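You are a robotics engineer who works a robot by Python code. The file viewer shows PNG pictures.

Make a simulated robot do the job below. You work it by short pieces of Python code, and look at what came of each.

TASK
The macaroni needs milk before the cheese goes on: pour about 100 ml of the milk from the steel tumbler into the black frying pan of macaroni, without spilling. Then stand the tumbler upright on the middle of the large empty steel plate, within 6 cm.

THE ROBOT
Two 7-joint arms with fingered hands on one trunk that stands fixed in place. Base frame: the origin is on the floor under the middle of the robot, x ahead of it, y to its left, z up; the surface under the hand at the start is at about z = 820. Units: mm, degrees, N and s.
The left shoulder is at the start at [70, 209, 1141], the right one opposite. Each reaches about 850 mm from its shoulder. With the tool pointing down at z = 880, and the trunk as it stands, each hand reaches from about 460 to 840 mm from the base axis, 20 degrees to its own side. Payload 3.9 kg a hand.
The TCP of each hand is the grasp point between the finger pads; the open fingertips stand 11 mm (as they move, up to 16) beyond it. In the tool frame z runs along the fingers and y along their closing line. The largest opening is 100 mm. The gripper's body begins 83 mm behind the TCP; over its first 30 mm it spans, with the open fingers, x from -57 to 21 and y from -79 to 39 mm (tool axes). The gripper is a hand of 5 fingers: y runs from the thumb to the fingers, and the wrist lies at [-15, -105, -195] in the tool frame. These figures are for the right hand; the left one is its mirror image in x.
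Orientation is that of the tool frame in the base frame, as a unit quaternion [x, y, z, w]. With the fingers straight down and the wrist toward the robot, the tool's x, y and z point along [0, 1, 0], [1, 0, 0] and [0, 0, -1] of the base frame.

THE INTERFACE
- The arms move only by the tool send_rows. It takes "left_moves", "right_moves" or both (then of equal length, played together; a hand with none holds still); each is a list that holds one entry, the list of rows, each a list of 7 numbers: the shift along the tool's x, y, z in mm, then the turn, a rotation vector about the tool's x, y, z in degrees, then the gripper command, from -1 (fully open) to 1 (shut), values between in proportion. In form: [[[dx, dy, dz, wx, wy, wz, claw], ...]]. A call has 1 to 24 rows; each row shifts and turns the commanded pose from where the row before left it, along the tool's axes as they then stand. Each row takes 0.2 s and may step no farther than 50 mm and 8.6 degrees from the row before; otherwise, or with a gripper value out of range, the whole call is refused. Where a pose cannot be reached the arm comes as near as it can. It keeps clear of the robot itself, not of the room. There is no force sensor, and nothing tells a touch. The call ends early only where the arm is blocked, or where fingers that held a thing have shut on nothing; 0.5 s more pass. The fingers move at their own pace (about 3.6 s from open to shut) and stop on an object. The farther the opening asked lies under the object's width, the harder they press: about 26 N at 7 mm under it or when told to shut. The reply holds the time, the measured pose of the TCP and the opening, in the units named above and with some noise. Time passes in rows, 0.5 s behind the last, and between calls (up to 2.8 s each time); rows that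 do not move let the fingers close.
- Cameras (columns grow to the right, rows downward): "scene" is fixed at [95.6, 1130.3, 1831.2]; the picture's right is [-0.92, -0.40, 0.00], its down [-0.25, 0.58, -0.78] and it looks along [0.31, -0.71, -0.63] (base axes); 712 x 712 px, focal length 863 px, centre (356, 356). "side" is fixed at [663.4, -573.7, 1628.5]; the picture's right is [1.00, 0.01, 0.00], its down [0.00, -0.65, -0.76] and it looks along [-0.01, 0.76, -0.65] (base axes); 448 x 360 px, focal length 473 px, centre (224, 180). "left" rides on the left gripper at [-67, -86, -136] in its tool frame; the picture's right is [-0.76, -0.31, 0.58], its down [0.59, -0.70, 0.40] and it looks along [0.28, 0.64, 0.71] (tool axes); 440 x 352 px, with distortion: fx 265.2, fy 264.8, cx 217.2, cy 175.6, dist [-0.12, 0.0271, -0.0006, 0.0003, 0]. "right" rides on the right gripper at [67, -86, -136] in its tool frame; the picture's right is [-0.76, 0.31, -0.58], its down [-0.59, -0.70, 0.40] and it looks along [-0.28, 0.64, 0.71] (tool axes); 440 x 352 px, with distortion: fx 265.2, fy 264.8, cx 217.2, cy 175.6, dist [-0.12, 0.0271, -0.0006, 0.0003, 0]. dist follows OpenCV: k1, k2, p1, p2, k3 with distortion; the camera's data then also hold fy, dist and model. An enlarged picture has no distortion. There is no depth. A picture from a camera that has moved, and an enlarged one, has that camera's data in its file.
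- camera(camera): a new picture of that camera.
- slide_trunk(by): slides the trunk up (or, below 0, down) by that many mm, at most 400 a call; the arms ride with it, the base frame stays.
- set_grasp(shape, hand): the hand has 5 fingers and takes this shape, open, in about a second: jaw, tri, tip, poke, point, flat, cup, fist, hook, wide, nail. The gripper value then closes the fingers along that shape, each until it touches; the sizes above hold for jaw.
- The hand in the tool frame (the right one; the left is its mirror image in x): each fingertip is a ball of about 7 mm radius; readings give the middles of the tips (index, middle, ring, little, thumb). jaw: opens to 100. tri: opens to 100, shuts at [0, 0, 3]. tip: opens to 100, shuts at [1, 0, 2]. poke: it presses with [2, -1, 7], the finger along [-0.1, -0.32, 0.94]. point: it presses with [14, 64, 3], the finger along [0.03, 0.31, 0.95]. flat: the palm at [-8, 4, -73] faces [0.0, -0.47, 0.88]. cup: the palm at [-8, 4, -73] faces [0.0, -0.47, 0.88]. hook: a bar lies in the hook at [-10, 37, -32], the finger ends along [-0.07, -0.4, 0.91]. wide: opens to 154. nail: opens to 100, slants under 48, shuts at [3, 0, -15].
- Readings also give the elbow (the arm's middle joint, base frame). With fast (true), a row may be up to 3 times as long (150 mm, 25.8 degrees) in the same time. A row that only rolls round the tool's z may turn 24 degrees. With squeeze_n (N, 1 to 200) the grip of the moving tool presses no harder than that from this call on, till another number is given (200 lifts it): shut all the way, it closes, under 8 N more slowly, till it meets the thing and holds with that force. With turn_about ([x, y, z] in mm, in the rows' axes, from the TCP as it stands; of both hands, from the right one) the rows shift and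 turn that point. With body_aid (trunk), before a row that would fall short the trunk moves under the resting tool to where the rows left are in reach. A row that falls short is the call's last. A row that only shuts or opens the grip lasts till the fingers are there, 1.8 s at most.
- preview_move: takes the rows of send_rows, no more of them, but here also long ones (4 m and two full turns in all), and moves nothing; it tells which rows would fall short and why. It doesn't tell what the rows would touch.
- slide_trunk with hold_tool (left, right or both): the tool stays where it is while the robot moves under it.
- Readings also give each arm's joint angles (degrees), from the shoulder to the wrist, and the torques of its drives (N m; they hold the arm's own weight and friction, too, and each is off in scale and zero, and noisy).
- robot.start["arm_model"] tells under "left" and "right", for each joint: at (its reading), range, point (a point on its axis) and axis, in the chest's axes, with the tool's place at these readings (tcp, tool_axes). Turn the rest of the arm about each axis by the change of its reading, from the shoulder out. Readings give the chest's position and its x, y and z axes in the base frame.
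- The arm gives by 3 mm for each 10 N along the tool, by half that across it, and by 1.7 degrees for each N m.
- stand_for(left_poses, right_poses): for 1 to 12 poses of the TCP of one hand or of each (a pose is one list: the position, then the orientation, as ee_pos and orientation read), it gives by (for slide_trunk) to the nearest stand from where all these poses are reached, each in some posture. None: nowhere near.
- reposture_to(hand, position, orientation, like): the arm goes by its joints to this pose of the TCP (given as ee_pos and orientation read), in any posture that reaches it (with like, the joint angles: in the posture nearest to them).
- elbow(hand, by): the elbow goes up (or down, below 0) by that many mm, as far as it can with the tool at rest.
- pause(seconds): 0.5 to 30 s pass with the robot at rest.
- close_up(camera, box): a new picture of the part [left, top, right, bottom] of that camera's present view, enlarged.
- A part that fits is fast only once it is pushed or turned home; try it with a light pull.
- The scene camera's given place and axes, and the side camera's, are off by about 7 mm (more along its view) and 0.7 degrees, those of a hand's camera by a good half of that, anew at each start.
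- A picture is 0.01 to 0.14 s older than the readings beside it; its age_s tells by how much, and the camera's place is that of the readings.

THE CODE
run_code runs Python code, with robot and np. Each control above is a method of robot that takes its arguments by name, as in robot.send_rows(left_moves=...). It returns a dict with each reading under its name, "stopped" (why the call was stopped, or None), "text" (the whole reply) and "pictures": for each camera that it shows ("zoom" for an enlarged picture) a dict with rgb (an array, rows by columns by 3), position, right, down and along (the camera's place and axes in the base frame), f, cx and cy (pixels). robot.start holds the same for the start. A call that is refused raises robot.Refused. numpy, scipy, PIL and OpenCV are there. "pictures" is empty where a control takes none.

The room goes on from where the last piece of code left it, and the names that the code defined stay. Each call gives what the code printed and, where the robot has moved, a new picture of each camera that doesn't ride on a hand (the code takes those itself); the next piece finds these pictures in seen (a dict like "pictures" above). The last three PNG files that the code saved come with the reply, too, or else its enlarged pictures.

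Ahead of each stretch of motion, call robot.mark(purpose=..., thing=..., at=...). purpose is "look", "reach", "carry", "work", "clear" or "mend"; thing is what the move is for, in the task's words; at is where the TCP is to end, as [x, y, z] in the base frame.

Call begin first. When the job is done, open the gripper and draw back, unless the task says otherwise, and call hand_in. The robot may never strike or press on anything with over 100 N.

Request:
begin()

```text
The code runs in /workdir/runs/start0.
t: 0.0
left_ee_pos: [401.5, 445.0, 1168.4]
left_orientation: [0.564, 0.826, 0.0, 0.0]
left_finger_gap: 99.7
left_shape: jaw
left_fingertips: [[-6.3, 54.7, -0.3], [10.3, 56.8, 3.7], [28.3, 58.3, -0.2], [42.9, 53.9, -20.8], [-0.3, -58.2, 2.9]]
left_joint angles: [163.5, 99.1, 63.2, 116.3, 27.0, 135.2, 162.4]
left_joint torques: [2.75, -13.94, 9.87, 0.2, -0.29, -0.73, 0.11]
left_elbow: [76.8, 498.7, 1118.3]
right_ee_pos: [432.9, -0.6, 1266.9]
right_orientation: [0.564, 0.826, -0.001, 0.0]
right_finger_gap: 99.9
right_shape: jaw
right_fingertips: [[5.9, 54.7, -0.1], [-11.0, 57.5, 3.6], [-27.5, 57.7, 0.4], [-43.8, 53.0, -20.7], [-0.1, -58.1, 2.5]]
right_joint angles: [131.5, 33.9, 99.6, 100.3, 67.1, 109.9, -164.6]
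right_joint torques: [10.71, -0.26, 6.59, -4.05, -0.43, -0.63, 0.02]
right_elbow: [257.9, -344.8, 1313.1]
trunk travel left (down, up): [-783.0, 57.0]
chest position: [-0.4, 0.4, 1140.3]
chest axes: [[1.0, 0.0, 0.0], [0.0, 1.0, 0.0], [0.0, 0.0, 1.0]]
at 0 s; pictures: scene, side
```

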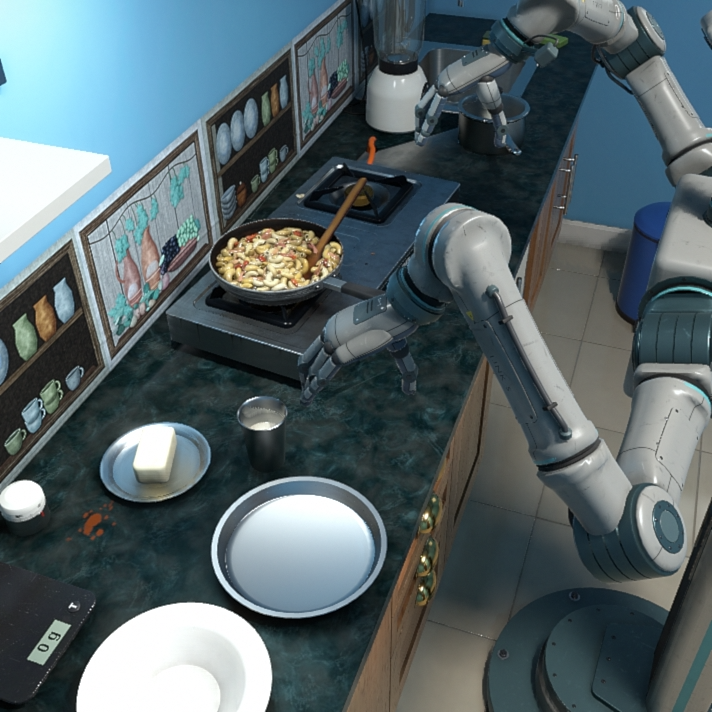

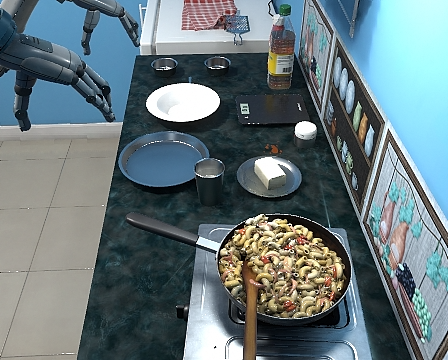

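```python
import json
from PIL import Image
print(robot.start.keys())
for k,v in robot.start['pictures'].items():
    print(k,{a:b for a,b in v.items() if a!='rgb'})
print(robot.start['arm_model'])
z1=robot.close_up(camera='scene',box=[202,375,322,495])
z2=robot.close_up(camera='side',box=[170,145,250,215])
print(z1['text']);print(z2['text'])
```

```text
dict_keys(['stopped', 'text', 't', 'left_ee_pos', 'left_orientation', 'left_finger_gap', 'left_shape', 'left_fingertips', 'left_joint angles', 'left_joint torques', 'left_elbow', 'right_ee_pos', 'right_orientation', 'right_finger_gap', 'right_shape', 'right_fingertips', 'right_joint angles', 'right_joint torques', 'right_elbow', 'trunk travel left (down, up)', 'chest position', 'chest axes', 'pictures', 'arm_model'])
scene {'position': array([  95.6, 1130.3, 1831.2]), 'right': array([-0.9178, -0.397 ,  0.    ]), 'down': array([-0.2509,  0.5799, -0.7751]), 'along': array([ 0.3077, -0.7114, -0.6319]), 'f': 862.7, 'cx': 356.0, 'cy': 356.0, 'age_s': 0.053}
right {'position': array([ 329.2,   30.8, 1403.8]), 'right': array([ 0.5606, -0.5941,  0.5768]), 'down': array([-0.4418, -0.8037, -0.3985]), 'along': array([ 0.7004, -0.0314, -0.7131]), 'f': 265.2, 'cx': 217.2, 'cy': 175.6, 'fy': 264.8, 'dist': array([-0.12  ,  0.0271, -0.0006,  0.0003,  0.    ]), 'model': 'radial', 'age_s': 0.054}
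left {'position': array([ 345.4,  350.7, 1304. ]), 'right': array([-0.0096, -0.8161, -0.5778]), 'down': array([-0.8694,  0.2924, -0.3984]), 'along': array([ 0.4941,  0.4985, -0.7123]), 'f': 265.2, 'cx': 217.2, 'cy': 175.6, 'fy': 264.8, 'dist': array([-0.12  ,  0.0271, -0.0006,  0.0003,  0.    ]), 'model': 'radial', 'age_s': 0.029}
side {'position': array([ 663.4, -573.7, 1628.5]), 'right': array([1.   , 0.007, 0.   ]), 'down': array([ 0.0046, -0.647 , -0.7624]), 'along': array([-0.0054,  0.7624, -0.6471]), 'f': 473.2, 'cx': 224.0, 'cy': 180.0, 'age_s': 0.023}
{'left': {'at': [163.5, 99.05, 63.23, 116.32, 26.98, 135.15, 162.35], 'range': [[-66.0, 170.0], [-23.0, 147.0], [-147.0, 147.0], [2.0, 144.0], [-164.0, 164.0], [-164.0, 164.0], [-172.0, 172.0]], 'point': [[70.0, 139.5, 0.0], [70.0, 208.7, 0.0], [66.1, 294.1, -13.0], [77.4, 497.4, -22.2], [153.2, 491.9, 59.8], [297.8, 420.5, 222.4], [328.7, 432.5, 178.5]], 'axis': [[0.0, -1.0, 0.0], [-0.9588, 0.0, 0.284], [0.0447, -0.9875, 0.1508], [0.7297, -0.0709, -0.6801], [-0.6314, 0.312, -0.71], [-0.7758, 0.5829, 0.2416], [-0.5605, -0.2189, 0.7987]], 'slides': [False, False, False, False, False, False, False], 'tcp': [401.3, 444.8, 27.5], 'tool_axes': [[-0.3637, 0.9315, 0.0001], [0.9315, 0.3637, -0.0001], [-0.0001, 0.0001, -1.0]]}, 'right': {'at': [131.51, 33.9, 99.63, 100.29, 67.09, 109.86, -164.6], 'range': [[-66.0, 170.0], [-23.0, 147.0], [-147.0, 147.0], [2.0, 144.0], [-164.0, 164.0], [-164.0, 164.0], [-172.0, 172.0]], 'point': [[70.0, -139.5, 0.0], [70.0, -208.8, 0.0], [123.7, -257.0, 47.5], [258.0, -345.2, 173.0], [297.7, -259.6, 233.0], [340.1, -52.3, 320.9], [370.9, -40.3, 277.0]], 'axis': [[0.0, -1.0, 0.0], [0.6627, 0.0, -0.7489], [0.6216, -0.5578, 0.5501], [-0.7233, -0.1389, 0.6765], [0.185, 0.9048, 0.3835], [-0.1943,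 0.8205, -0.5377], [0.5605, 0.2189, -0.7987]], 'slides': [False, False, False, False, False, False, False], 'tcp': [432.6, -0.1, 125.9], 'tool_axes': [[-0.3635, 0.9316, 0.0002], [0.9316, 0.3635, -0.0001], [-0.0001, 0.0002, -1.0]]}}
5.93 times; it has an f, cx and cy of its own
5.14 times; it has an f, cx and cy of its own
at 0 s; pictures: 002_zoom.png, 003_zoom.png
```

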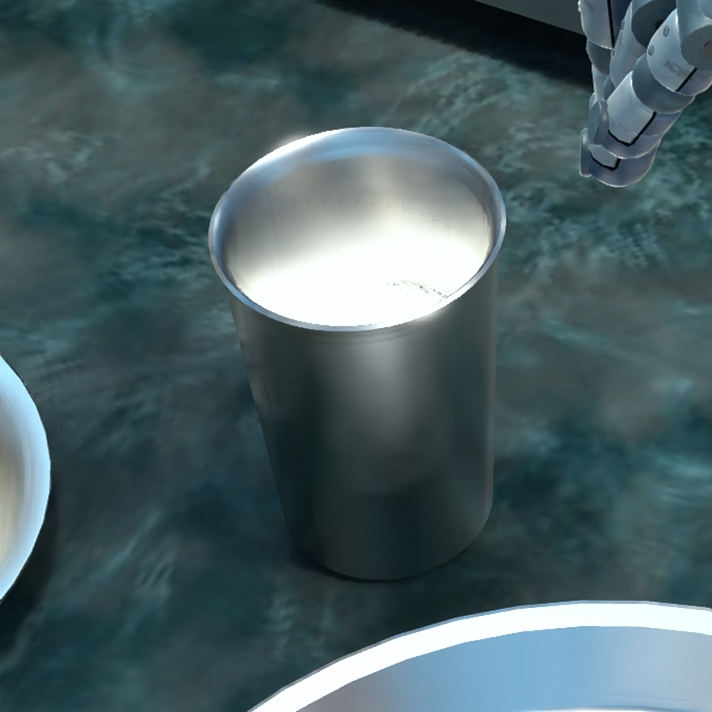

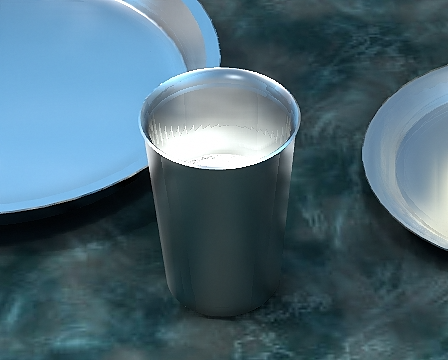

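```python
zs=z1['pictures']['zoom']; zd=z2['pictures']['zoom']
for p in (zs,zd): print({a:b for a,b in p.items() if a!='rgb'})
S=robot.start['pictures']
im=np.concatenate([S['left']['rgb'],S['right']['rgb']],1)
Image.fromarray(im).resize((1760,704),Image.LANCZOS).save('hands.png')
zp=robot.close_up(camera='scene',box=[190,150,420,380])['pictures']['zoom']
Image.fromarray(zp['rgb']).save('pan_scene.png')
zq=robot.close_up(camera='side',box=[115,170,360,360])['pictures']['zoom']
Image.fromarray(zq['rgb']).resize((896,720),Image.LANCZOS).save('pan_side.png')
```

```text
{'position': array([  95.6, 1130.3, 1831.2]), 'right': array([-0.9178, -0.397 ,  0.    ]), 'down': array([-0.2509,  0.5799, -0.7751]), 'along': array([ 0.3077, -0.7114, -0.6319]), 'f': 5118.9, 'cx': 913.7, 'cy': -112.7, 'age_s': 0.053}
{'position': array([ 663.4, -573.7, 1628.5]), 'right': array([1.   , 0.007, 0.   ]), 'down': array([ 0.0046, -0.647 , -0.7624]), 'along': array([-0.0054,  0.7624, -0.6471]), 'f': 2433.5, 'cx': 296.0, 'cy': 180.0, 'age_s': 0.023}
at 0 s; pictures: hands.png, pan_scene.png, pan_side.png
```

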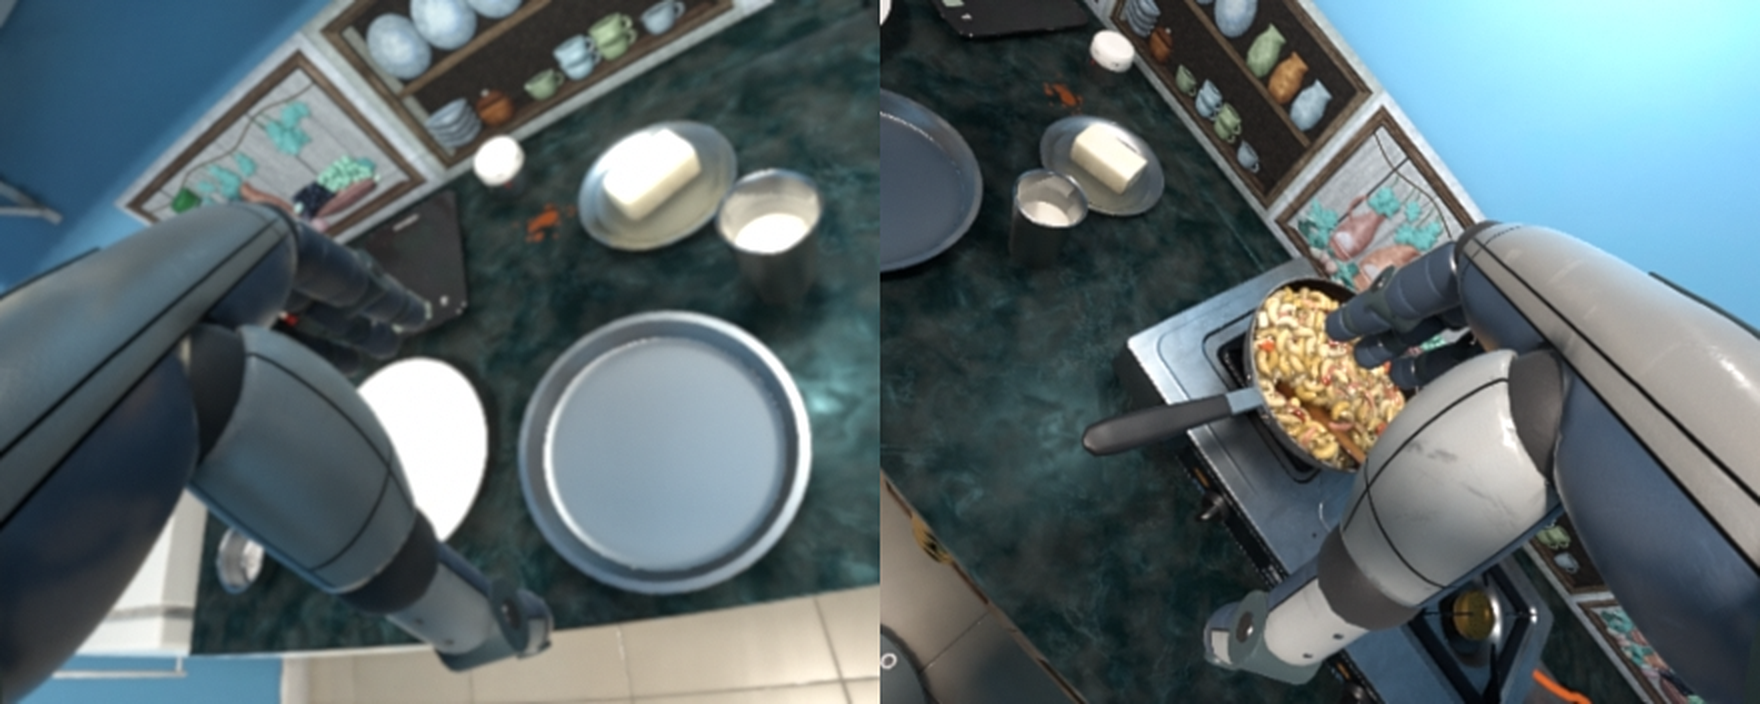

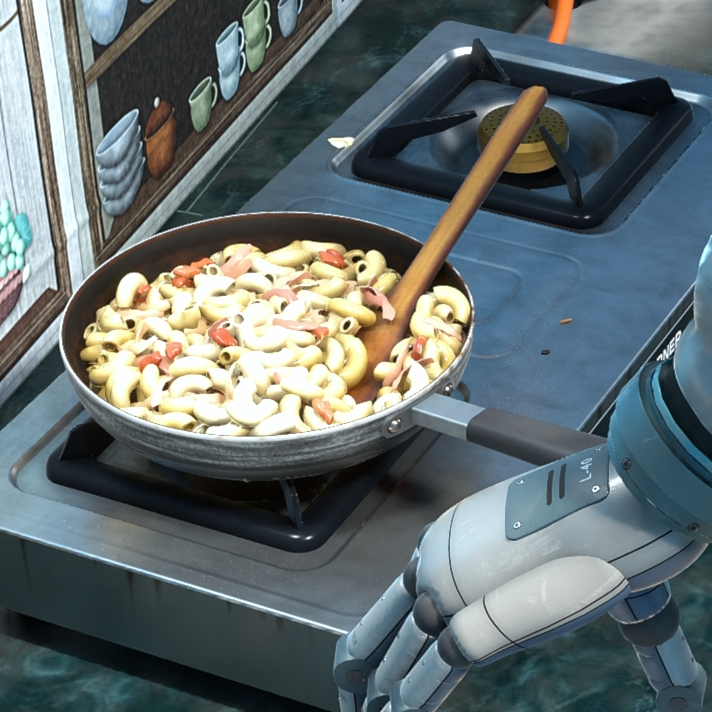

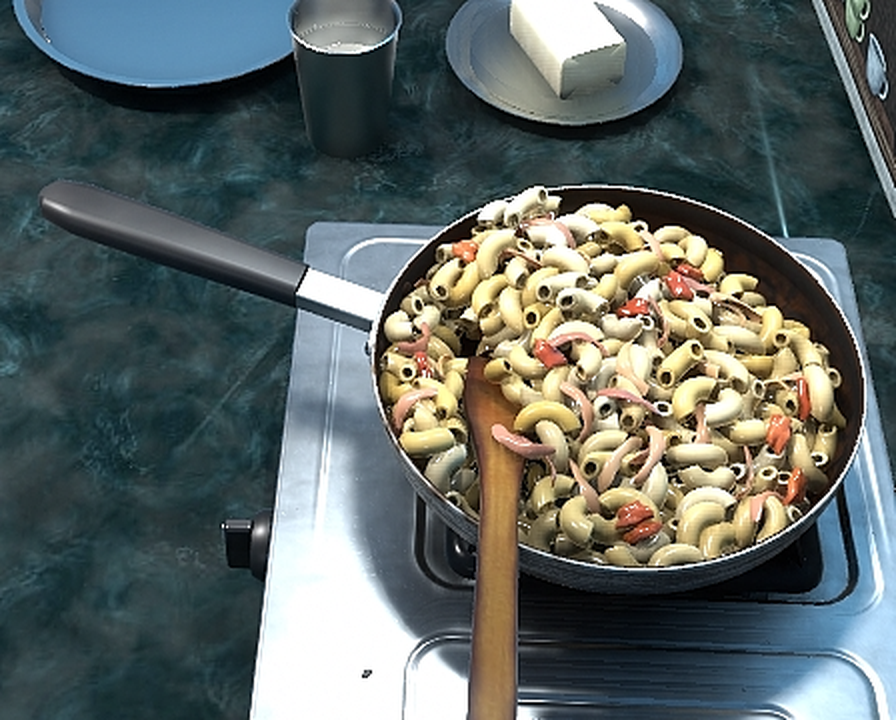

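```python
zl=robot.close_up(camera='left',box=[335,75,435,155])['pictures']['zoom']
zr=robot.close_up(camera='right',box=[40,72,130,144])['pictures']['zoom']
for p in (zl,zr): print({a:b for a,b in p.items() if a!='rgb'},p['rgb'].shape)
def up(p,name,s=2):
    a=p['rgb'] if isinstance(p,dict) else p
    Image.fromarray(a).resize((a.shape[1]*s,a.shape[0]*s),Image.LANCZOS).save(name)
up(zl,'zl.png');up(zr,'zr.png');up(zd,'zd.png')
```

```text
{'position': array([ 345.4,  350.7, 1304. ]), 'right': array([-0.0096, -0.8161, -0.5778]), 'down': array([-0.8694,  0.2924, -0.3984]), 'along': array([ 0.4941,  0.4985, -0.7123]), 'f': 981.2, 'cx': -446.6, 'cy': 419.1, 'age_s': 0.029} (351, 440, 3)
{'position': array([ 329.2,   30.8, 1403.8]), 'right': array([ 0.5606, -0.5941,  0.5768]), 'down': array([-0.4418, -0.8037, -0.3985]), 'along': array([ 0.7004, -0.0314, -0.7131]), 'f': 1143.3, 'cx': 821.6, 'cy': 484.6, 'age_s': 0.054} (351, 440, 3)
at 0 s; pictures: zl.png, zr.png, zd.png
```

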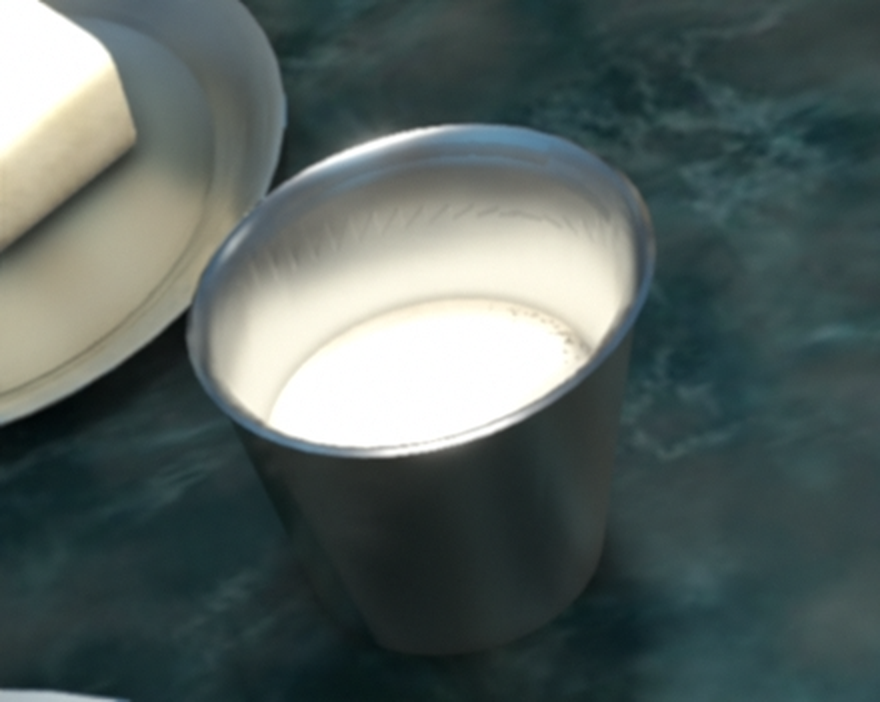

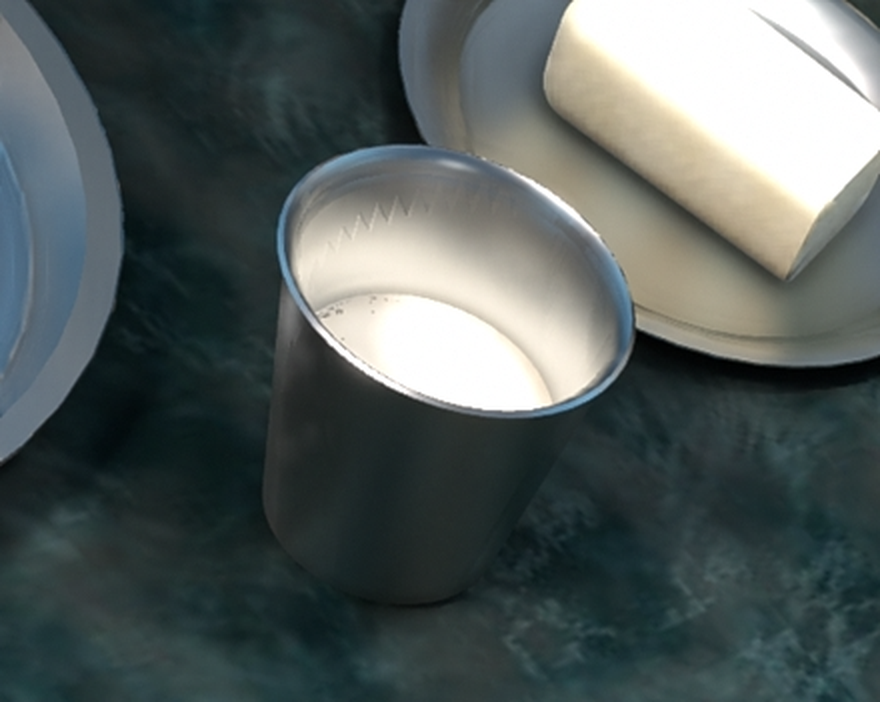

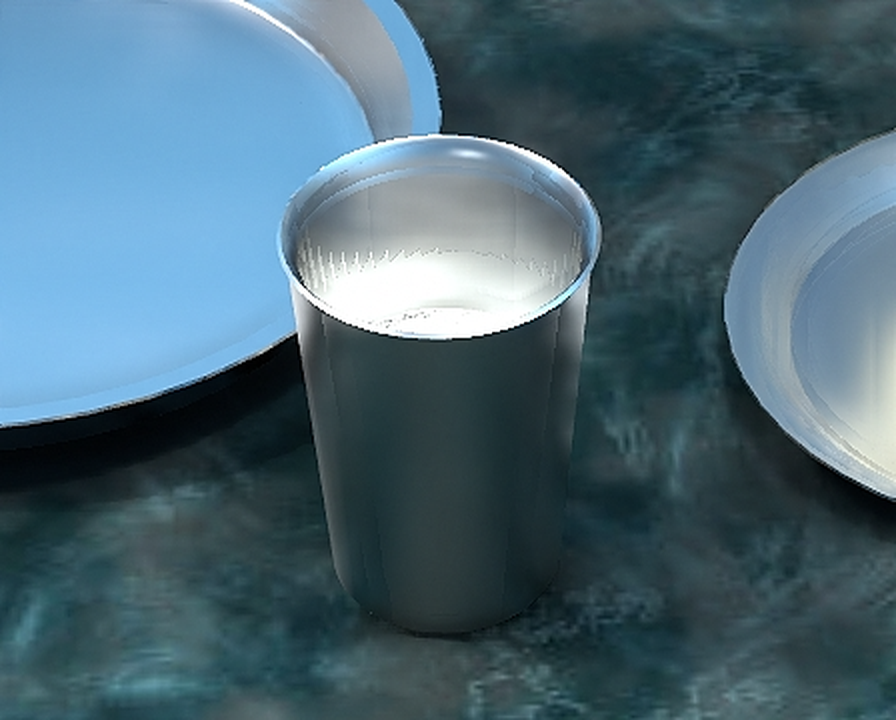

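```python
import cv2
from scipy.optimize import least_squares
from scipy.spatial.transform import Rotation as Rot
def ray(p,u,v):
    if 'dist' in p and p['dist'] is not None:
        K=np.array([[p['f'],0,p['cx']],[0,p['fy'],p['cy']],[0,0,1]])
        x,y=cv2.undistortPoints(np.array([[[u,v]]],float),K,np.array(p['dist']))[0,0]
    else:
        x,y=(u-p['cx'])/p['f'],(v-p['cy'])/p['f']
    d=x*p['right']+y*p['down']+p['along']
    return np.array(p['position']),d/np.linalg.norm(d)
def onz(p,u,v,z):
    o,d=ray(p,u,v); return o+d*(z-o[2])/d[2]
def proj(p,X):
    X=np.atleast_2d(X)-p['position']
    z=X@p['along']; x=X@p['right']/z; y=X@p['down']/z
    if 'dist' in p:
        k1,k2,p1,p2,k3=p['dist']; r2=x*x+y*y; s=1+k1*r2+k2*r2*r2
        x,y=x*s+2*p1*x*y+p2*(r2+2*x*x), y*s+p1*(r2+2*y*y)+2*p2*x*y
        return np.c_[x*p['f']+p['cx'],y*p['fy']+p['cy']]
    return np.c_[x*p['f']+p['cx'],y*p['f']+p['cy']]
def tri(obs):
    A=np.zeros((3,3));b=np.zeros(3);rs=[]
    for p,u,v in obs:
        o,d=ray(p,u,v);M=np.eye(3)-np.outer(d,d);A+=M;b+=M@o;rs.append((o,M))
    X=np.linalg.solve(A,b)
    return X,[round(float(np.linalg.norm(M@(X-o))),1) for o,M in rs]
rim={'s':(zs,np.array([(209,243),(227,190),(295,140),(365,127),(440,141),(490,177),(506,222),(486,272),(430,314),(345,332),(280,322),(230,289)],float)),
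'd':(zd,np.array([(277,240),(300,186),(360,147),(440,133),(520,147),(578,185),(602,235),(580,288),(520,327),(440,340),(360,329),(300,291)],float)/2),
'l':(zl,np.array([(187,338),(208,265),(270,194),(370,141),(475,124),(570,142),(632,185),(655,250),(632,324),(570,388),(480,436),(370,457),(280,444),(214,401)],float)/2),
'r':(zr,np.array([(277,235),(295,187),(340,155),(405,144),(480,157),(560,198),(615,260),(635,325),(615,380),(570,409),(510,418),(440,408),(360,369),(300,305)],float)/2)}
def circ(P):
    A=np.c_[2*P[:,0],2*P[:,1],np.ones(len(P))];s=np.linalg.lstsq(A,(P[:,:2]**2).sum(1),rcond=None)[0]
    r=np.sqrt(s[2]+s[0]**2+s[1]**2);return s[0],s[1],r,np.std(np.hypot(P[:,0]-s[0],P[:,1]-s[1]))
for z in (920,925,930,935,940):
    print(z,[ (k,np.round(circ(np.array([onz(p,u,v,z) for u,v in pts])),1).tolist()) for k,(p,pts) in rim.items()])
ps=robot.close_up(camera='scene',box=[200,450,400,650])['pictures']['zoom']
pd=robot.close_up(camera='side',box=[105,110,230,210])['pictures']['zoom']
pl=robot.close_up(camera='left',box=[235,145,435,305])['pictures']['zoom']
up(ps,'ps.png',1);up(pd,'pd.png');up(pl,'pl.png')
```

```text
920 [('s', [616.7, 290.6, 38.7, 0.3]), ('d', [621.7, 305.8, 37.9, 0.4]), ('l', [631.1, 302.2, 38.8, 0.2]), ('r', [625.1, 311.9, 38.4, 0.2])]
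925 [('s', [613.8, 295.3, 38.5, 0.3]), ('d', [622.0, 299.5, 37.7, 0.4]), ('l', [627.4, 302.9, 38.3, 0.2]), ('r', [622.0, 309.0, 38.0, 0.2])]
930 [('s', [610.9, 299.9, 38.3, 0.3]), ('d', [622.3, 293.3, 37.4, 0.4]), ('l', [623.7, 303.5, 37.8, 0.2]), ('r', [619.0, 306.1, 37.6, 0.2])]
935 [('s', [608.1, 304.5, 38.1, 0.3]), ('d', [622.6, 287.1, 37.1, 0.4]), ('l', [620.0, 304.1, 37.3, 0.2]), ('r', [615.9, 303.2, 37.2, 0.2])]
940 [('s', [605.2, 309.1, 37.9, 0.3]), ('d', [622.9, 280.9, 36.9, 0.4]), ('l', [616.2, 304.8, 36.8, 0.2]), ('r', [612.9, 300.3, 36.8, 0.2])]
at 0 s; pictures: ps.png, pd.png, pl.png
```

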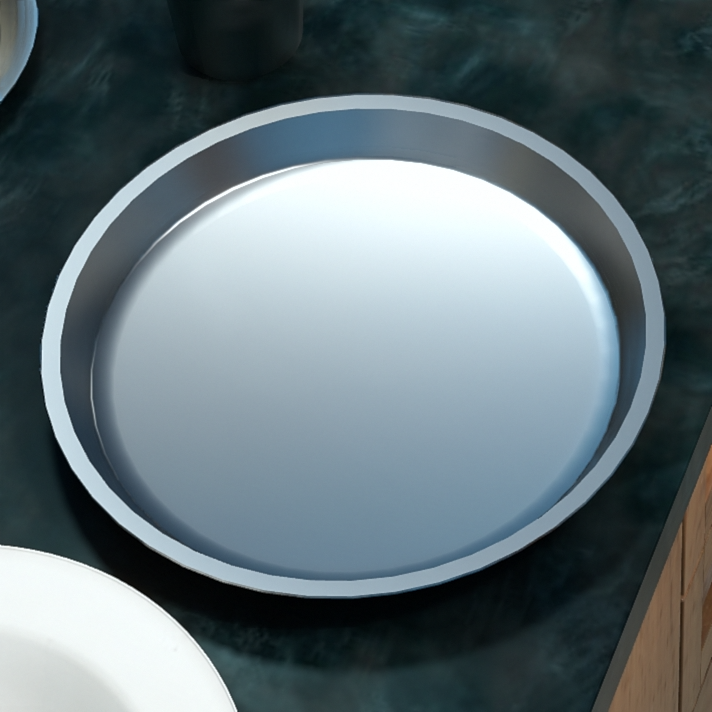

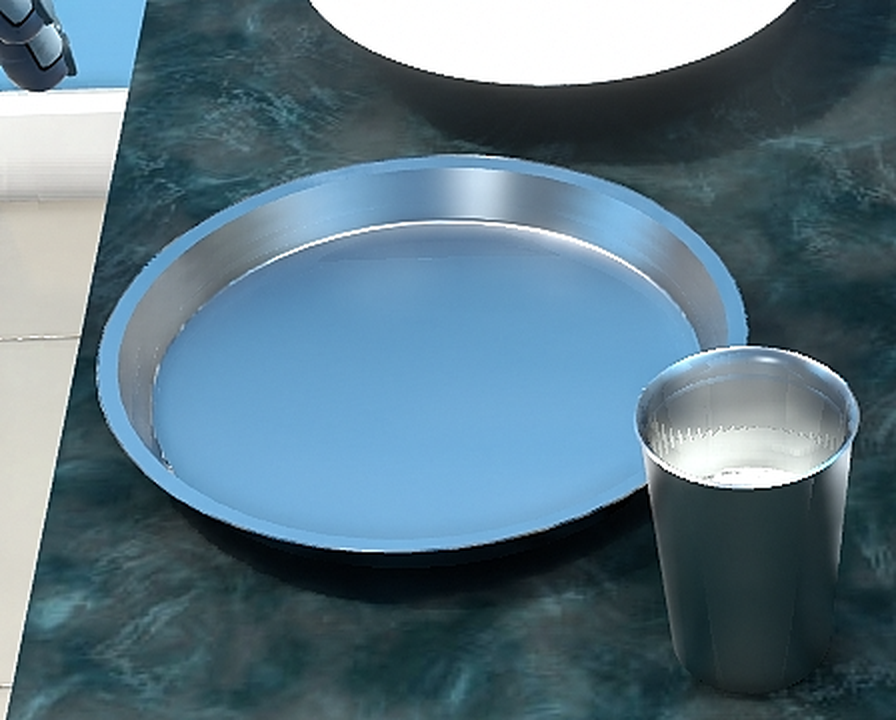

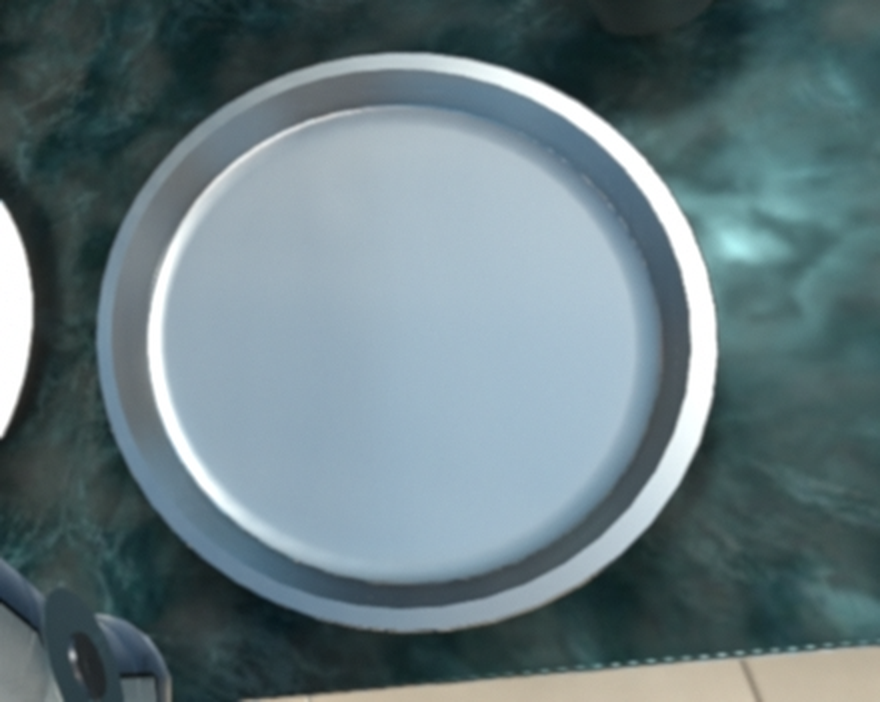

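```python
A=lambda l,s=1:np.array(l,float)/s
obs=[('rim',k,p,pts) for k,(p,pts) in rim.items()]
obs+=[('plate','s',ps,A([(41,365),(62,270),(130,185),(230,121),(365,94),(500,121),(600,186),(653,267),(665,335),(640,425),(570,514),(470,573),(335,598),(210,575),(110,511),(56,435)])),
('plate','d',pd,A([(96,372),(130,283),(220,212),(340,168),(470,154),(600,177),(700,236),(748,325),(600,510),(500,541),(380,552),(250,531),(150,474)],2)),
('plate','l',pl,A([(97,340),(125,215),(200,121),(300,68),(410,52),(530,77),(630,142),(695,235),(718,350),(690,470),(620,558),(520,615),(410,632),(290,610),(190,549),(120,448)],2)),
('pfloor','s',ps,A([(92,380),(112,305),(165,234),(250,179),(365,158),(480,184),(570,245),(620,350),(600,440),(108,462)])),
('pfloor','d',pd,A([(153,408),(182,330),(250,271),(350,231),(470,220),(570,240),(650,283),(697,345),(168,465)],2)),
('pfloor','l',pl,A([(147,345),(170,243),(225,170),(310,120),(400,104),(550,150),(630,232),(663,345),(635,455),(560,540),(410,585),(300,560),(200,483)],2)),
('pan','s',zp,A([(59,340),(80,285),(140,240),(210,218),(280,211),(360,219),(430,250),(465,285),(474,320),(455,370),(400,405),(330,429),(250,438),(170,429),(100,398)])),
('pan','d',zq,A([(370,355),(390,288),(440,234),(600,184),(700,200),(790,252),(848,325),(866,400),(848,475),(790,535),(720,564),(650,571),(560,562),(440,495),(388,425)],2)),
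('milk','l',zl,A([(270,415),(290,378),(330,345),(390,312),(460,297),(520,303),(565,324),(588,350)],2)),
('milk','r',zr,A([(318,312),(345,297),(390,293),(440,301),(490,324),(530,362),(551,398)],2)),
('milk','d',zd,A([(370,324),(400,313),(440,308),(480,311),(510,321)],2)),
]
names=['rim','plate','pfloor','pan','milk']
cams=['s','d','l','r']
sig={'s':(5,0.5),'d':(5,0.5),'l':(3,0.3),'r':(3,0.3)}
def corr(p,c):
    R=Rot.from_rotvec(np.radians(c[3:]));q=dict(p)
    q['position']=p['position']+c[:3]
    for a in('right','down','along'):q[a]=R.apply(p[a])
    return q
def unpack(x):
    C={k:x[6*i:6*i+6] for i,k in enumerate(cams)};g=x[24:]
    G={'rim':g[0:4],'plate':g[4:8],'pfloor':np.r_[g[4:6],g[8:10]],'pan':g[10:14],'milk':np.r_[g[0:2],g[14:16]]}
    return C,G
def res(x):
    C,G=unpack(x);r=[]
    for k in cams: r+=list(C[k][:3]/sig[k][0])+list(C[k][3:]/sig[k][1])
    for n,k,p,pts in obs:
        q=corr(p,C[k]);g=G[n]
        P=np.array([onz(q,u,v,g[2]) for u,v in pts])
        r+=list((np.hypot(P[:,0]-g[0],P[:,1]-g[1])-g[3])/0.6)
    return np.array(r)
x0=np.r_[np.zeros(24),620,303,932,37.5,500,430,850,120,823,100,770,-50,950,120,880,32]
sol=least_squares(res,x0);C,G=unpack(sol.x)
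print({k:np.round(v,2) for k,v in C.items()});print({k:np.round(v,1) for k,v in G.items()});print(np.std(sol.fun))
print(np.round(np.sqrt(np.diag(np.linalg.inv(sol.jac.T@sol.jac)))[24:],1))
def bright(p,g=0.5): return (255*(p['rgb']/255.)**g).astype(np.uint8)
up(bright(zs),'a.png',1);up(bright(zd),'b.png');up(bright(zr),'c.png')
```

```text
{'s': array([ 9.2 , -7.47, -2.65,  0.47,  0.12,  0.25]), 'd': array([-3.74, -2.07, 12.24, -0.21, -0.27,  0.17]), 'l': array([-0.95,  3.32, -3.22, -0.33,  0.66,  0.44]), 'r': array([-1.01,  0.12, -0.23, -0.24,  0.16,  0.05])}
{'rim': array([618.6, 306.6, 924.4,  37.8]), 'plate': array([489.5, 447.6, 846. , 123.3]), 'pfloor': array([489.5, 447.6, 825.4, 105.5]), 'pan': array([764.5, -24.3, 979.9, 120.4]), 'milk': array([618.6, 306.6, 877.1,  29.9])}
1.0138919302093352
[2.3 2.2 2.9 0.2 2.3 2.3 3.1 0.5 3.2 0.4 2.8 2.5 2.8 0.5 3.1 0.4]
at 0 s; pictures: a.png, b.png, c.png
```

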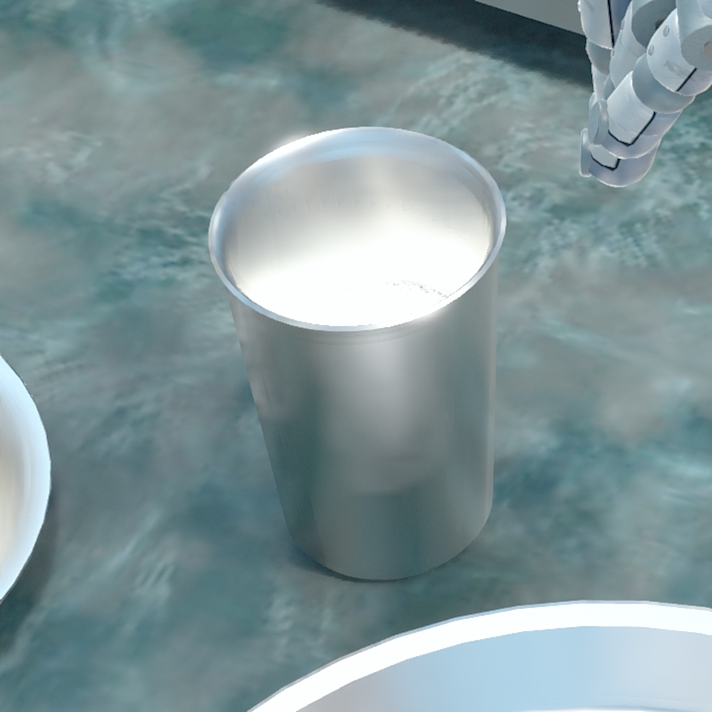

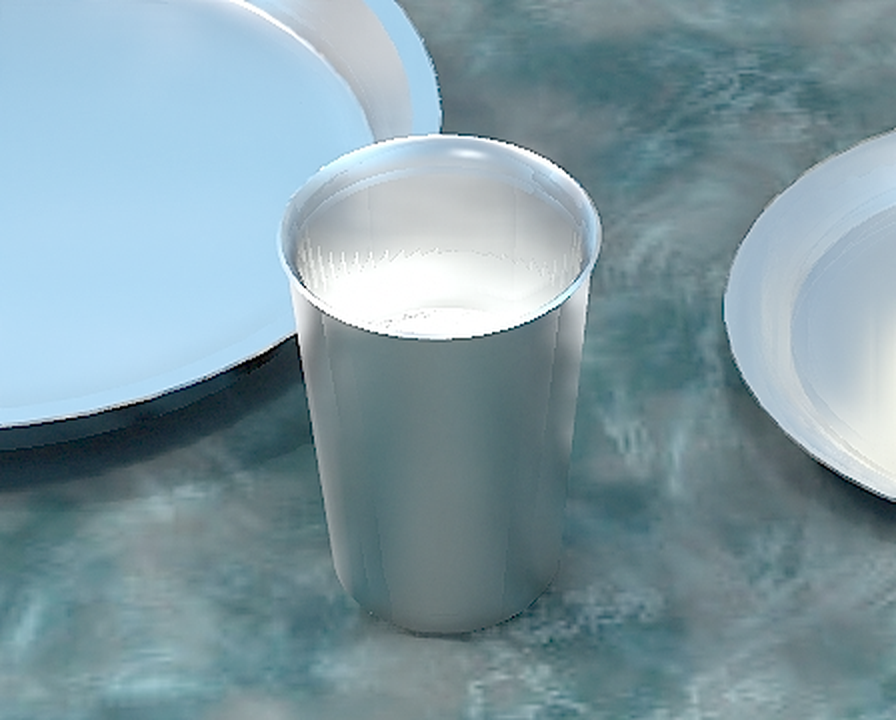

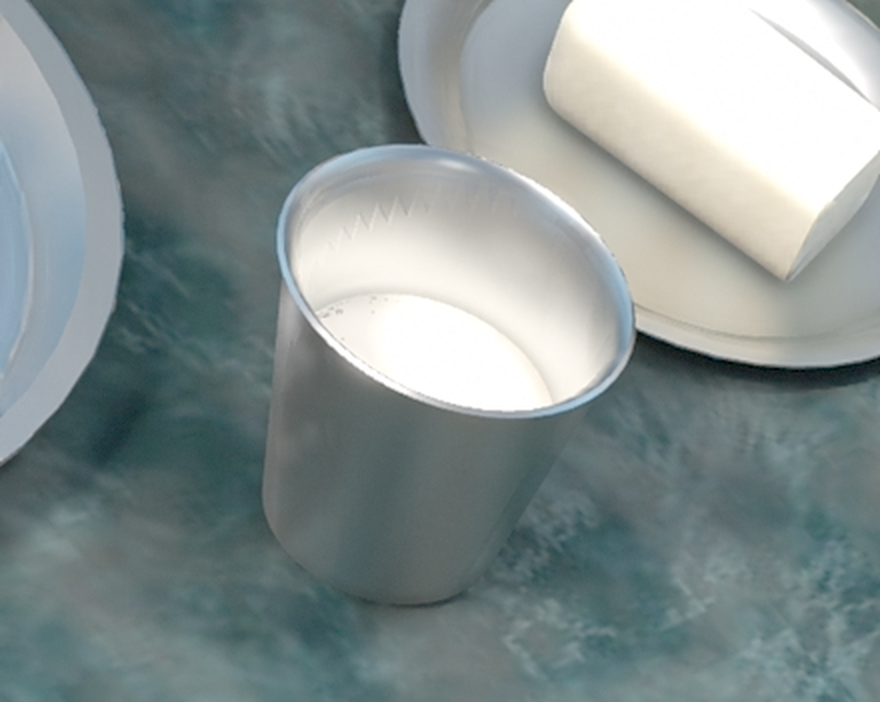

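```python
sil={'s':(zs,A([(231,300),(240,345),(252,392),(267,450),(280,498),(288,527),(300,549),(325,568),(355,578),(385,580),(420,574),(455,558),(480,535),(492,510),(494,450),(496,350),(498,270)])),
'd':(zd,A([(290,287),(298,335),(310,420),(323,500),(334,570),(345,594),(375,618),(410,631),(445,634),(490,627),(530,607),(555,580),(566,500),(579,400),(590,290)],2)),
'r':(zr,A([(281,290),(274,370),(266,450),(262,497),(270,530),(300,563),(350,595),(400,605),(440,600),(470,584),(520,515),(572,425)],2))}
zz=np.arange(814,926,2.)
for k,(p,pts) in sil.items():
    q=corr(p,C[k])
    Rr=np.array([[np.linalg.norm(onz(q,u,v,z)[:2]-G['rim'][:2]) for z in zz] for u,v in pts])
    print(k)
    for (u,v),r in zip(pts,Rr):
        i=np.argmin(r-0.07*zz);print('  ',u,v,zz[i],round(r[i],1),' r@818..826',np.round(r[2:7],1))
def warp(p,z,x0,x1,y0,y1,s=2):
    xs=np.arange(x1,x0,-1/s);ys=np.arange(y1,y0,-1/s)
    X,Y=np.meshgrid(xs,ys,indexing='ij')
    uv=proj(p,np.c_[X.ravel(),Y.ravel(),np.full(X.size,z)]).astype(np.float32)-0.5
    return cv2.remap(p['rgb'],uv[:,0].reshape(X.shape),uv[:,1].reshape(X.shape),cv2.INTER_LINEAR)
W=[warp(corr(p,C[k]),820,500,760,180,440) for k,p in (('s',zs),('d',zd),('l',zl),('r',zr))]
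im=np.concatenate([np.concatenate(W[:2],1),np.concatenate(W[2:],1)],0)
up(bright({'rgb':im},0.6),'w.png',1)
```

```text
s
   231.0 300.0 908.0 34.5  r@818..826 [97.1 95.2 93.2 91.3 89.3]
   240.0 345.0 890.0 33.4  r@818..826 [79.7 77.8 76.  74.2 72.3]
   252.0 392.0 874.0 31.9  r@818..826 [62.  60.3 58.6 56.9 55.3]
   267.0 450.0 850.0 29.7  r@818..826 [42.4 41.  39.6 38.4 37.2]
   280.0 498.0 832.0 27.8  r@818..826 [30.  29.3 28.8 28.3 28. ]
   288.0 527.0 820.0 26.5  r@818..826 [26.5 26.5 26.7 27.  27.4]
   300.0 549.0 814.0 24.4  r@818..826 [25.3 26.  26.8 27.7 28.7]
   325.0 568.0 814.0 21.8  r@818..826 [24.2 25.5 26.9 28.3 29.8]
   355.0 578.0 814.0 20.3  r@818..826 [23.6 25.3 27.  28.8 30.5]
   385.0 580.0 814.0 19.7  r@818..826 [23.5 25.3 27.2 29.  30.9]
   420.0 574.0 814.0 20.3  r@818..826 [23.8 25.5 27.3 29.1 30.9]
   455.0 558.0 814.0 22.4  r@818..826 [24.9 26.3 27.8 29.2 30.8]
   480.0 535.0 814.0 25.4  r@818..826 [26.6 27.4 28.3 29.3 30.4]
   492.0 510.0 818.0 28.4  r@818..826 [28.4 28.5 28.8 29.2 29.7]
   494.0 450.0 842.0 30.2  r@818..826 [36.7 35.6 34.6 33.7 32.9]
   496.0 350.0 880.0 32.8  r@818..826 [68.  66.2 64.4 62.7 61. ]
   498.0 270.0 908.0 34.8  r@818..826 [98.  96.1 94.1 92.2 90.3]
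d
   145.0 143.5 912.0 35.5  r@818..826 [117.3 115.  112.7 110.5 108.2]
   149.0 167.5 898.0 34.2  r@818..826 [98.1 95.9 93.7 91.5 89.3]
   155.0 210.0 870.0 32.1  r@818..826 [66.3 64.3 62.3 60.4 58.4]
   161.5 250.0 844.0 29.8  r@818..826 [40.3 38.8 37.5 36.2 34.9]
   167.0 285.0 820.0 27.8  r@818..826 [27.8 27.8 28.  28.3 28.8]
   172.5 297.0 814.0 25.6  r@818..826 [26.5 27.2 28.  29.  30.1]
   187.5 309.0 814.0 22.1  r@818..826 [24.8 26.3 27.8 29.5 31.1]
   205.0 315.5 814.0 20.2  r@818..826 [24.  26.  27.9 29.9 31.9]
   222.5 317.0 814.0 19.3  r@818..826 [23.5 25.6 27.7 29.8 31.9]
   245.0 313.5 814.0 20.1  r@818..826 [23.8 25.7 27.6 29.5 31.5]
   265.0 303.5 814.0 22.9  r@818..826 [25.  26.3 27.6 29.1 30.6]
   277.5 290.0 816.0 27.0  r@818..826 [27.2 27.7 28.2 29.  29.8]
   283.0 250.0 842.0 29.6  r@818..826 [38.9 37.5 36.2 35.  33.8]
   289.5 200.0 876.0 32.8  r@818..826 [71.6 69.5 67.5 65.5 63.5]
   295.0 145.0 910.0 35.3  r@818..826 [113.7 111.4 109.2 106.9 104.6]
r
   140.5 145.0 904.0 34.6  r@818..826 [73.1 71.7 70.3 68.9 67.6]
   137.0 185.0 872.0 31.9  r@818..826 [49.3 48.2 47.1 46.  44.9]
   133.0 225.0 838.0 29.3  r@818..826 [31.5 31.  30.5 30.1 29.8]
   131.0 248.5 818.0 27.5  r@818..826 [27.5 27.7 28.  28.3 28.7]
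   135.0 265.0 814.0 25.7  r@818..826 [26.8 27.4 28.1 28.9 29.6]
   150.0 281.5 814.0 23.0  r@818..826 [25.1 26.1 27.2 28.3 29.4]
   175.0 297.5 814.0 22.7  r@818..826 [25.3 26.5 27.8 29.1 30.4]
   200.0 302.5 814.0 23.2  r@818..826 [25.5 26.6 27.8 29.  30.2]
   220.0 300.0 814.0 24.3  r@818..826 [25.9 26.8 27.7 28.6 29.6]
   235.0 292.0 814.0 25.6  r@818..826 [26.3 26.8 27.3 27.8 28.5]
   260.0 257.5 850.0 29.9  r@818..826 [35.6 34.9 34.1 33.4 32.8]
   286.0 212.5 894.0 32.7  r@818..826 [65.1 63.7 62.4 61.1 59.7]
at 0 s; pictures: w.png
```

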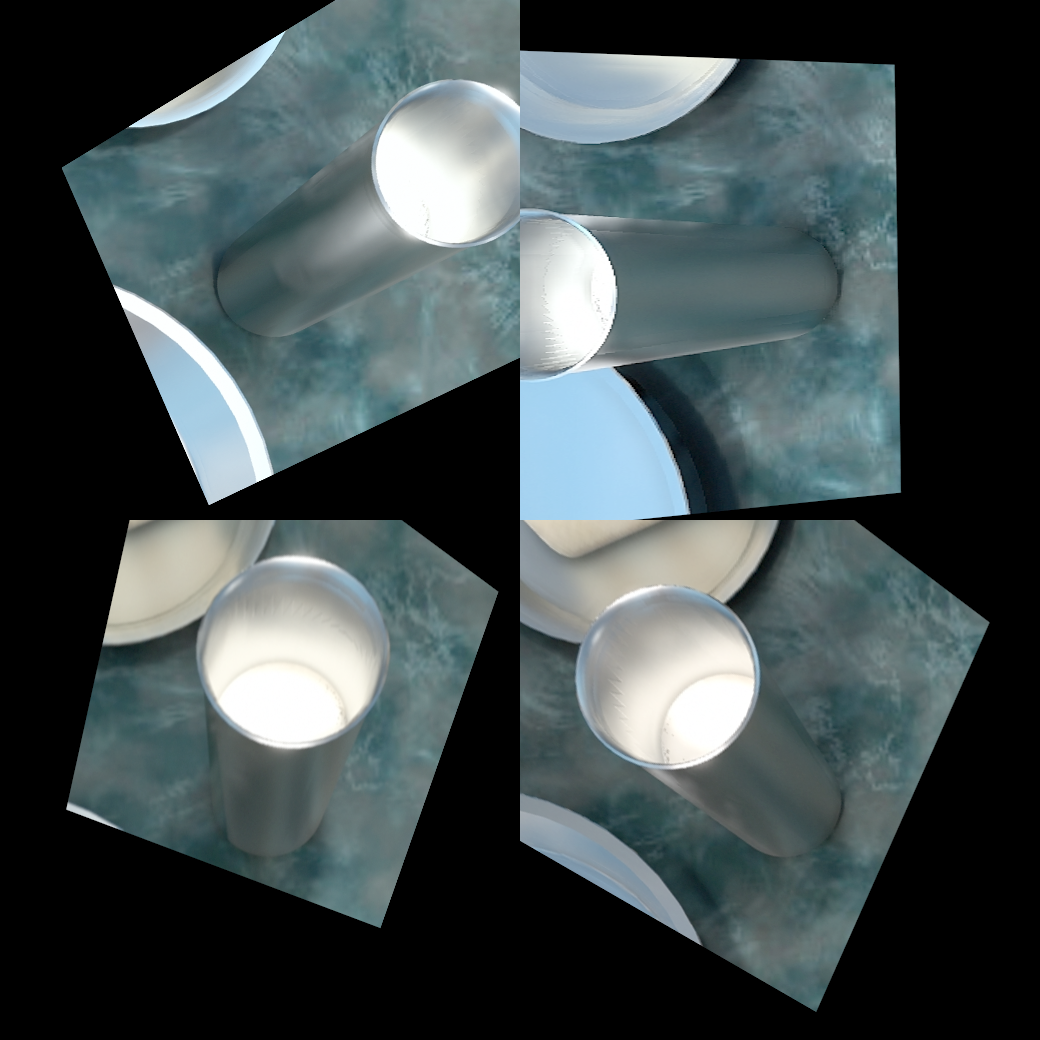

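```python
def hp(a):
    g=cv2.cvtColor(a,cv2.COLOR_RGB2GRAY).astype(np.float32);g=np.log(g+10)
    return cv2.GaussianBlur(g,(0,0),1.5)-cv2.GaussianBlur(g,(0,0),10)
camname={'s':'scene','d':'side','l':'left','r':'right'}
def zoom_at(k,X,half,base=None,cc=True):
    p=base if base is not None else S[camname[k]]
    q=corr(p,C[k]) if cc else p
    uv=proj(q,X)[0];H,Wd=p['rgb'].shape[:2]
    hw=half;hh=half*H/Wd
    box=[int(uv[0]-hw),int(uv[1]-hh),int(uv[0]+hw),int(uv[1]+hh)]
    box=[max(0,box[0]),max(0,box[1]),min(Wd,box[2]),min(H,box[3])]
    return robot.close_up(camera=camname[k],box=box)['pictures']['zoom']
spots=[((640,245),'dlr'),((700,235),'dlr'),((560,260),'sdlr'),((675,345),'sd'),((700,470),'sdlr'),((450,270),'sdlr'),((800,490),'sdlr'),((860,270),'sdr'),((440,170),'dr'),((680,560),'sdl')]
tex=[]
for (x,y),ks in spots:
    ims={}
    for k in ks:
        try: ims[k]=zoom_at(k,np.array([x,y,820.]),60 if k=='s' else 40)
        except Exception as e: print(k,e)
    ks=list(ims);ref=hp(warp(corr(ims[ks[0]],C[ks[0]]),820,x-35,x+35,y-35,y+35))[30:-30,30:-30]
    o=[]
    for k in ks:
        q=corr(ims[k],C[k]);w=hp(warp(q,820,x-35,x+35,y-35,y+35))
        m=cv2.matchTemplate(w,ref,cv2.TM_CCOEFF_NORMED);i,j=np.unravel_index(m.argmax(),m.shape)
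        X=np.array([x-(i-30)/2,y-(j-30)/2,820]);print((x,y),k,X[:2]-(x,y),round(float(m.max()),2),end=' | ')
        if m.max()>0.55:o.append((k,ims[k],proj(q,X)[0]))
    print()
    if len(o)>1:tex.append(o)
up(im[:8,:8],'n.png',1)
```

```text
(640, 245) d [0. 0.] 1.0 | (640, 245) l [-0.5 -1. ] 0.79 | (640, 245) r [-0.5 -1. ] 0.96 | 
(700, 235) d [0. 0.] 1.0 | (700, 235) l [-7.  -9.5] 0.36 | (700, 235) r [-6.5 -9.5] 0.39 | 
(560, 260) s [0. 0.] 1.0 | (560, 260) d [0.5 2. ] 0.99 | (560, 260) l [0.5 2. ] 0.82 | (560, 260) r [0. 2.] 0.99 | 
(675, 345) s [0. 0.] 1.0 | (675, 345) d [1.  1.5] 0.92 | 
(700, 470) s [0. 0.] 1.0 | (700, 470) d [ 1.  -0.5] 0.59 | (700, 470) l [-0.5 -1. ] 0.92 | (700, 470) r [-0.5 -0.5] 0.64 | 
(450, 270) s [0. 0.] 1.0 | (450, 270) d [0.5 3. ] 0.91 | (450, 270) l [13.5  7. ] 0.23 | (450, 270) r [0.  3.5] 0.99 | 
(800, 490) s [0. 0.] 1.0 | (800, 490) d [1.5 0. ] 0.43 | (800, 490) l [ 14. -15.] 0.29 | (800, 490) r [ 1. -2.] 0.53 | 
(860, 270) s [0. 0.] 1.0 | (860, 270) d [2.  0.5] 0.97 | (860, 270) r [ 1. -2.] 0.98 | 
(440, 170) d [0. 0.] 1.0 | (440, 170) r [-0.5  0. ] 0.98 | 
(680, 560) s [0. 0.] 1.0 | (680, 560) d [ 1.  -1.5] 0.98 | (680, 560) l [-0.5 -2.5] 0.98 |
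at 0 s; pictures: n.png
```

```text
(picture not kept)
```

```python
def res2(x):
    r=list(res(x[:40]));C,G=unpack(x[:40]);zc=x[40]
    r.append((zc-820)/2)
    for o in tex:
        P=np.array([onz(corr(p,C[k]),uv[0],uv[1],zc)[:2] for k,p,uv in o]);r+=list(((P-P.mean(0))/0.35).ravel())
    return np.array(r)
sol=least_squares(res2,np.r_[sol.x[:40],820],loss='soft_l1');C,G=unpack(sol.x[:40]);zc=sol.x[40]
print({k:np.round(v,2) for k,v in C.items()});print({k:np.round(v,1) for k,v in G.items()},zc);print(np.std(sol.fun))
print(np.round(np.sqrt(np.diag(np.linalg.inv(sol.jac.T@sol.jac)))[24:],1))
for k,(p,pts) in sil.items():
    q=corr(p,C[k])
    Rr=np.array([[np.linalg.norm(onz(q,u,v,z)[:2]-G['rim'][:2]) for z in zz] for u,v in pts])
    print(k,[(zz[np.argmin(r-0.08*zz)],round(r[np.argmin(r-0.08*zz)],1)) for r in Rr if np.argmin(r-0.08*zz)>0], np.round(Rr.min(0)[2:9],1))
Q={k:corr(S[camname[k]],C[k]) for k in cams}
print('handle end',tri([(corr(zq,C['d']),42/2,203/2),(Q['r'],(1084-880)/2,441/2)]))
print('handle root',tri([(corr(zq,C['d']),302/2,283/2),(Q['r'],(1229-880)/2,404/2),(corr(zp,C['s']),476,417)]))
pr=robot.close_up(camera='right',box=[90,110,290,270])['pictures']['zoom'];up(pr,'pr.png')
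hs=robot.close_up(camera='scene',box=[280,190,520,430])['pictures']['zoom'];up(hs,'hs.png',1)
hr=robot.close_up(camera='scene',box=[400,0,600,200])['pictures']['zoom'];up(hr,'hr.png',1)
```

```text
{'s': array([ 5.75, -6.67, -1.27,  0.7 , -0.35,  0.14]), 'd': array([-1.620e+00, -4.770e+00,  1.185e+01, -3.000e-02, -2.000e-01,
        1.000e-02]), 'l': array([-0.64,  4.53, -1.98, -0.09,  0.36,  0.29]), 'r': array([-0.18,  0.18, -1.31, -0.05, -0.11,  0.03])}
{'rim': array([622.2, 308.5, 924.8,  38. ]), 'plate': array([493.2, 450.8, 846.8, 123.8]), 'pfloor': array([493.2, 450.8, 826.3, 106. ]), 'pan': array([767.7, -24.2, 979.8, 120.7]), 'milk': array([622.2, 308.5, 877.6,  30.1])} 820.7820045551757
1.0753268700309915
[2.4 3.  1.8 0.2 2.4 3.2 2.  0.5 2.  0.5 2.7 3.1 1.8 0.5 2.  0.5 2. ]
s [(np.float64(908.0), np.float64(34.5)), (np.float64(892.0), np.float64(33.8)), (np.float64(874.0), np.float64(32.2)), (np.float64(852.0), np.float64(30.3)), (np.float64(834.0), np.float64(28.6)), (np.float64(822.0), np.float64(27.5)), (np.float64(818.0), np.float64(27.6)), (np.float64(842.0), np.float64(29.7)), (np.float64(880.0), np.float64(32.6)), (np.float64(908.0), np.float64(34.8))] [23.4 25.3 27.1 27.7 28.1 28.6 28.5]
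d [(np.float64(914.0), np.float64(35.7)), (np.float64(898.0), np.float64(34.2)), (np.float64(872.0), np.float64(32.4)), (np.float64(846.0), np.float64(30.1)), (np.float64(822.0), np.float64(28.1)), (np.float64(816.0), np.float64(26.9)), (np.float64(844.0), np.float64(29.7)), (np.float64(876.0), np.float64(32.8)), (np.float64(910.0), np.float64(35.3))] [23.1 25.2 27.2 28.4 28.8 29.4 30.1]
r [(np.float64(904.0), np.float64(34.6)), (np.float64(874.0), np.float64(32.0)), (np.float64(840.0), np.float64(29.3)), (np.float64(820.0), np.float64(27.6)), (np.float64(852.0), np.float64(30.0)), (np.float64(896.0), np.float64(32.8))] [24.5 25.6 26.7 27.6 28.2 28.8 29.3]
handle end (array([473.82336017,  66.03157876, 995.48623968]), [2.3, 2.3])
handle root (array([611.64226033,  22.82389419, 981.24597305]), [1.5, 0.1, 1.5])
at 0 s; pictures: pr.png, hs.png, hr.png
```

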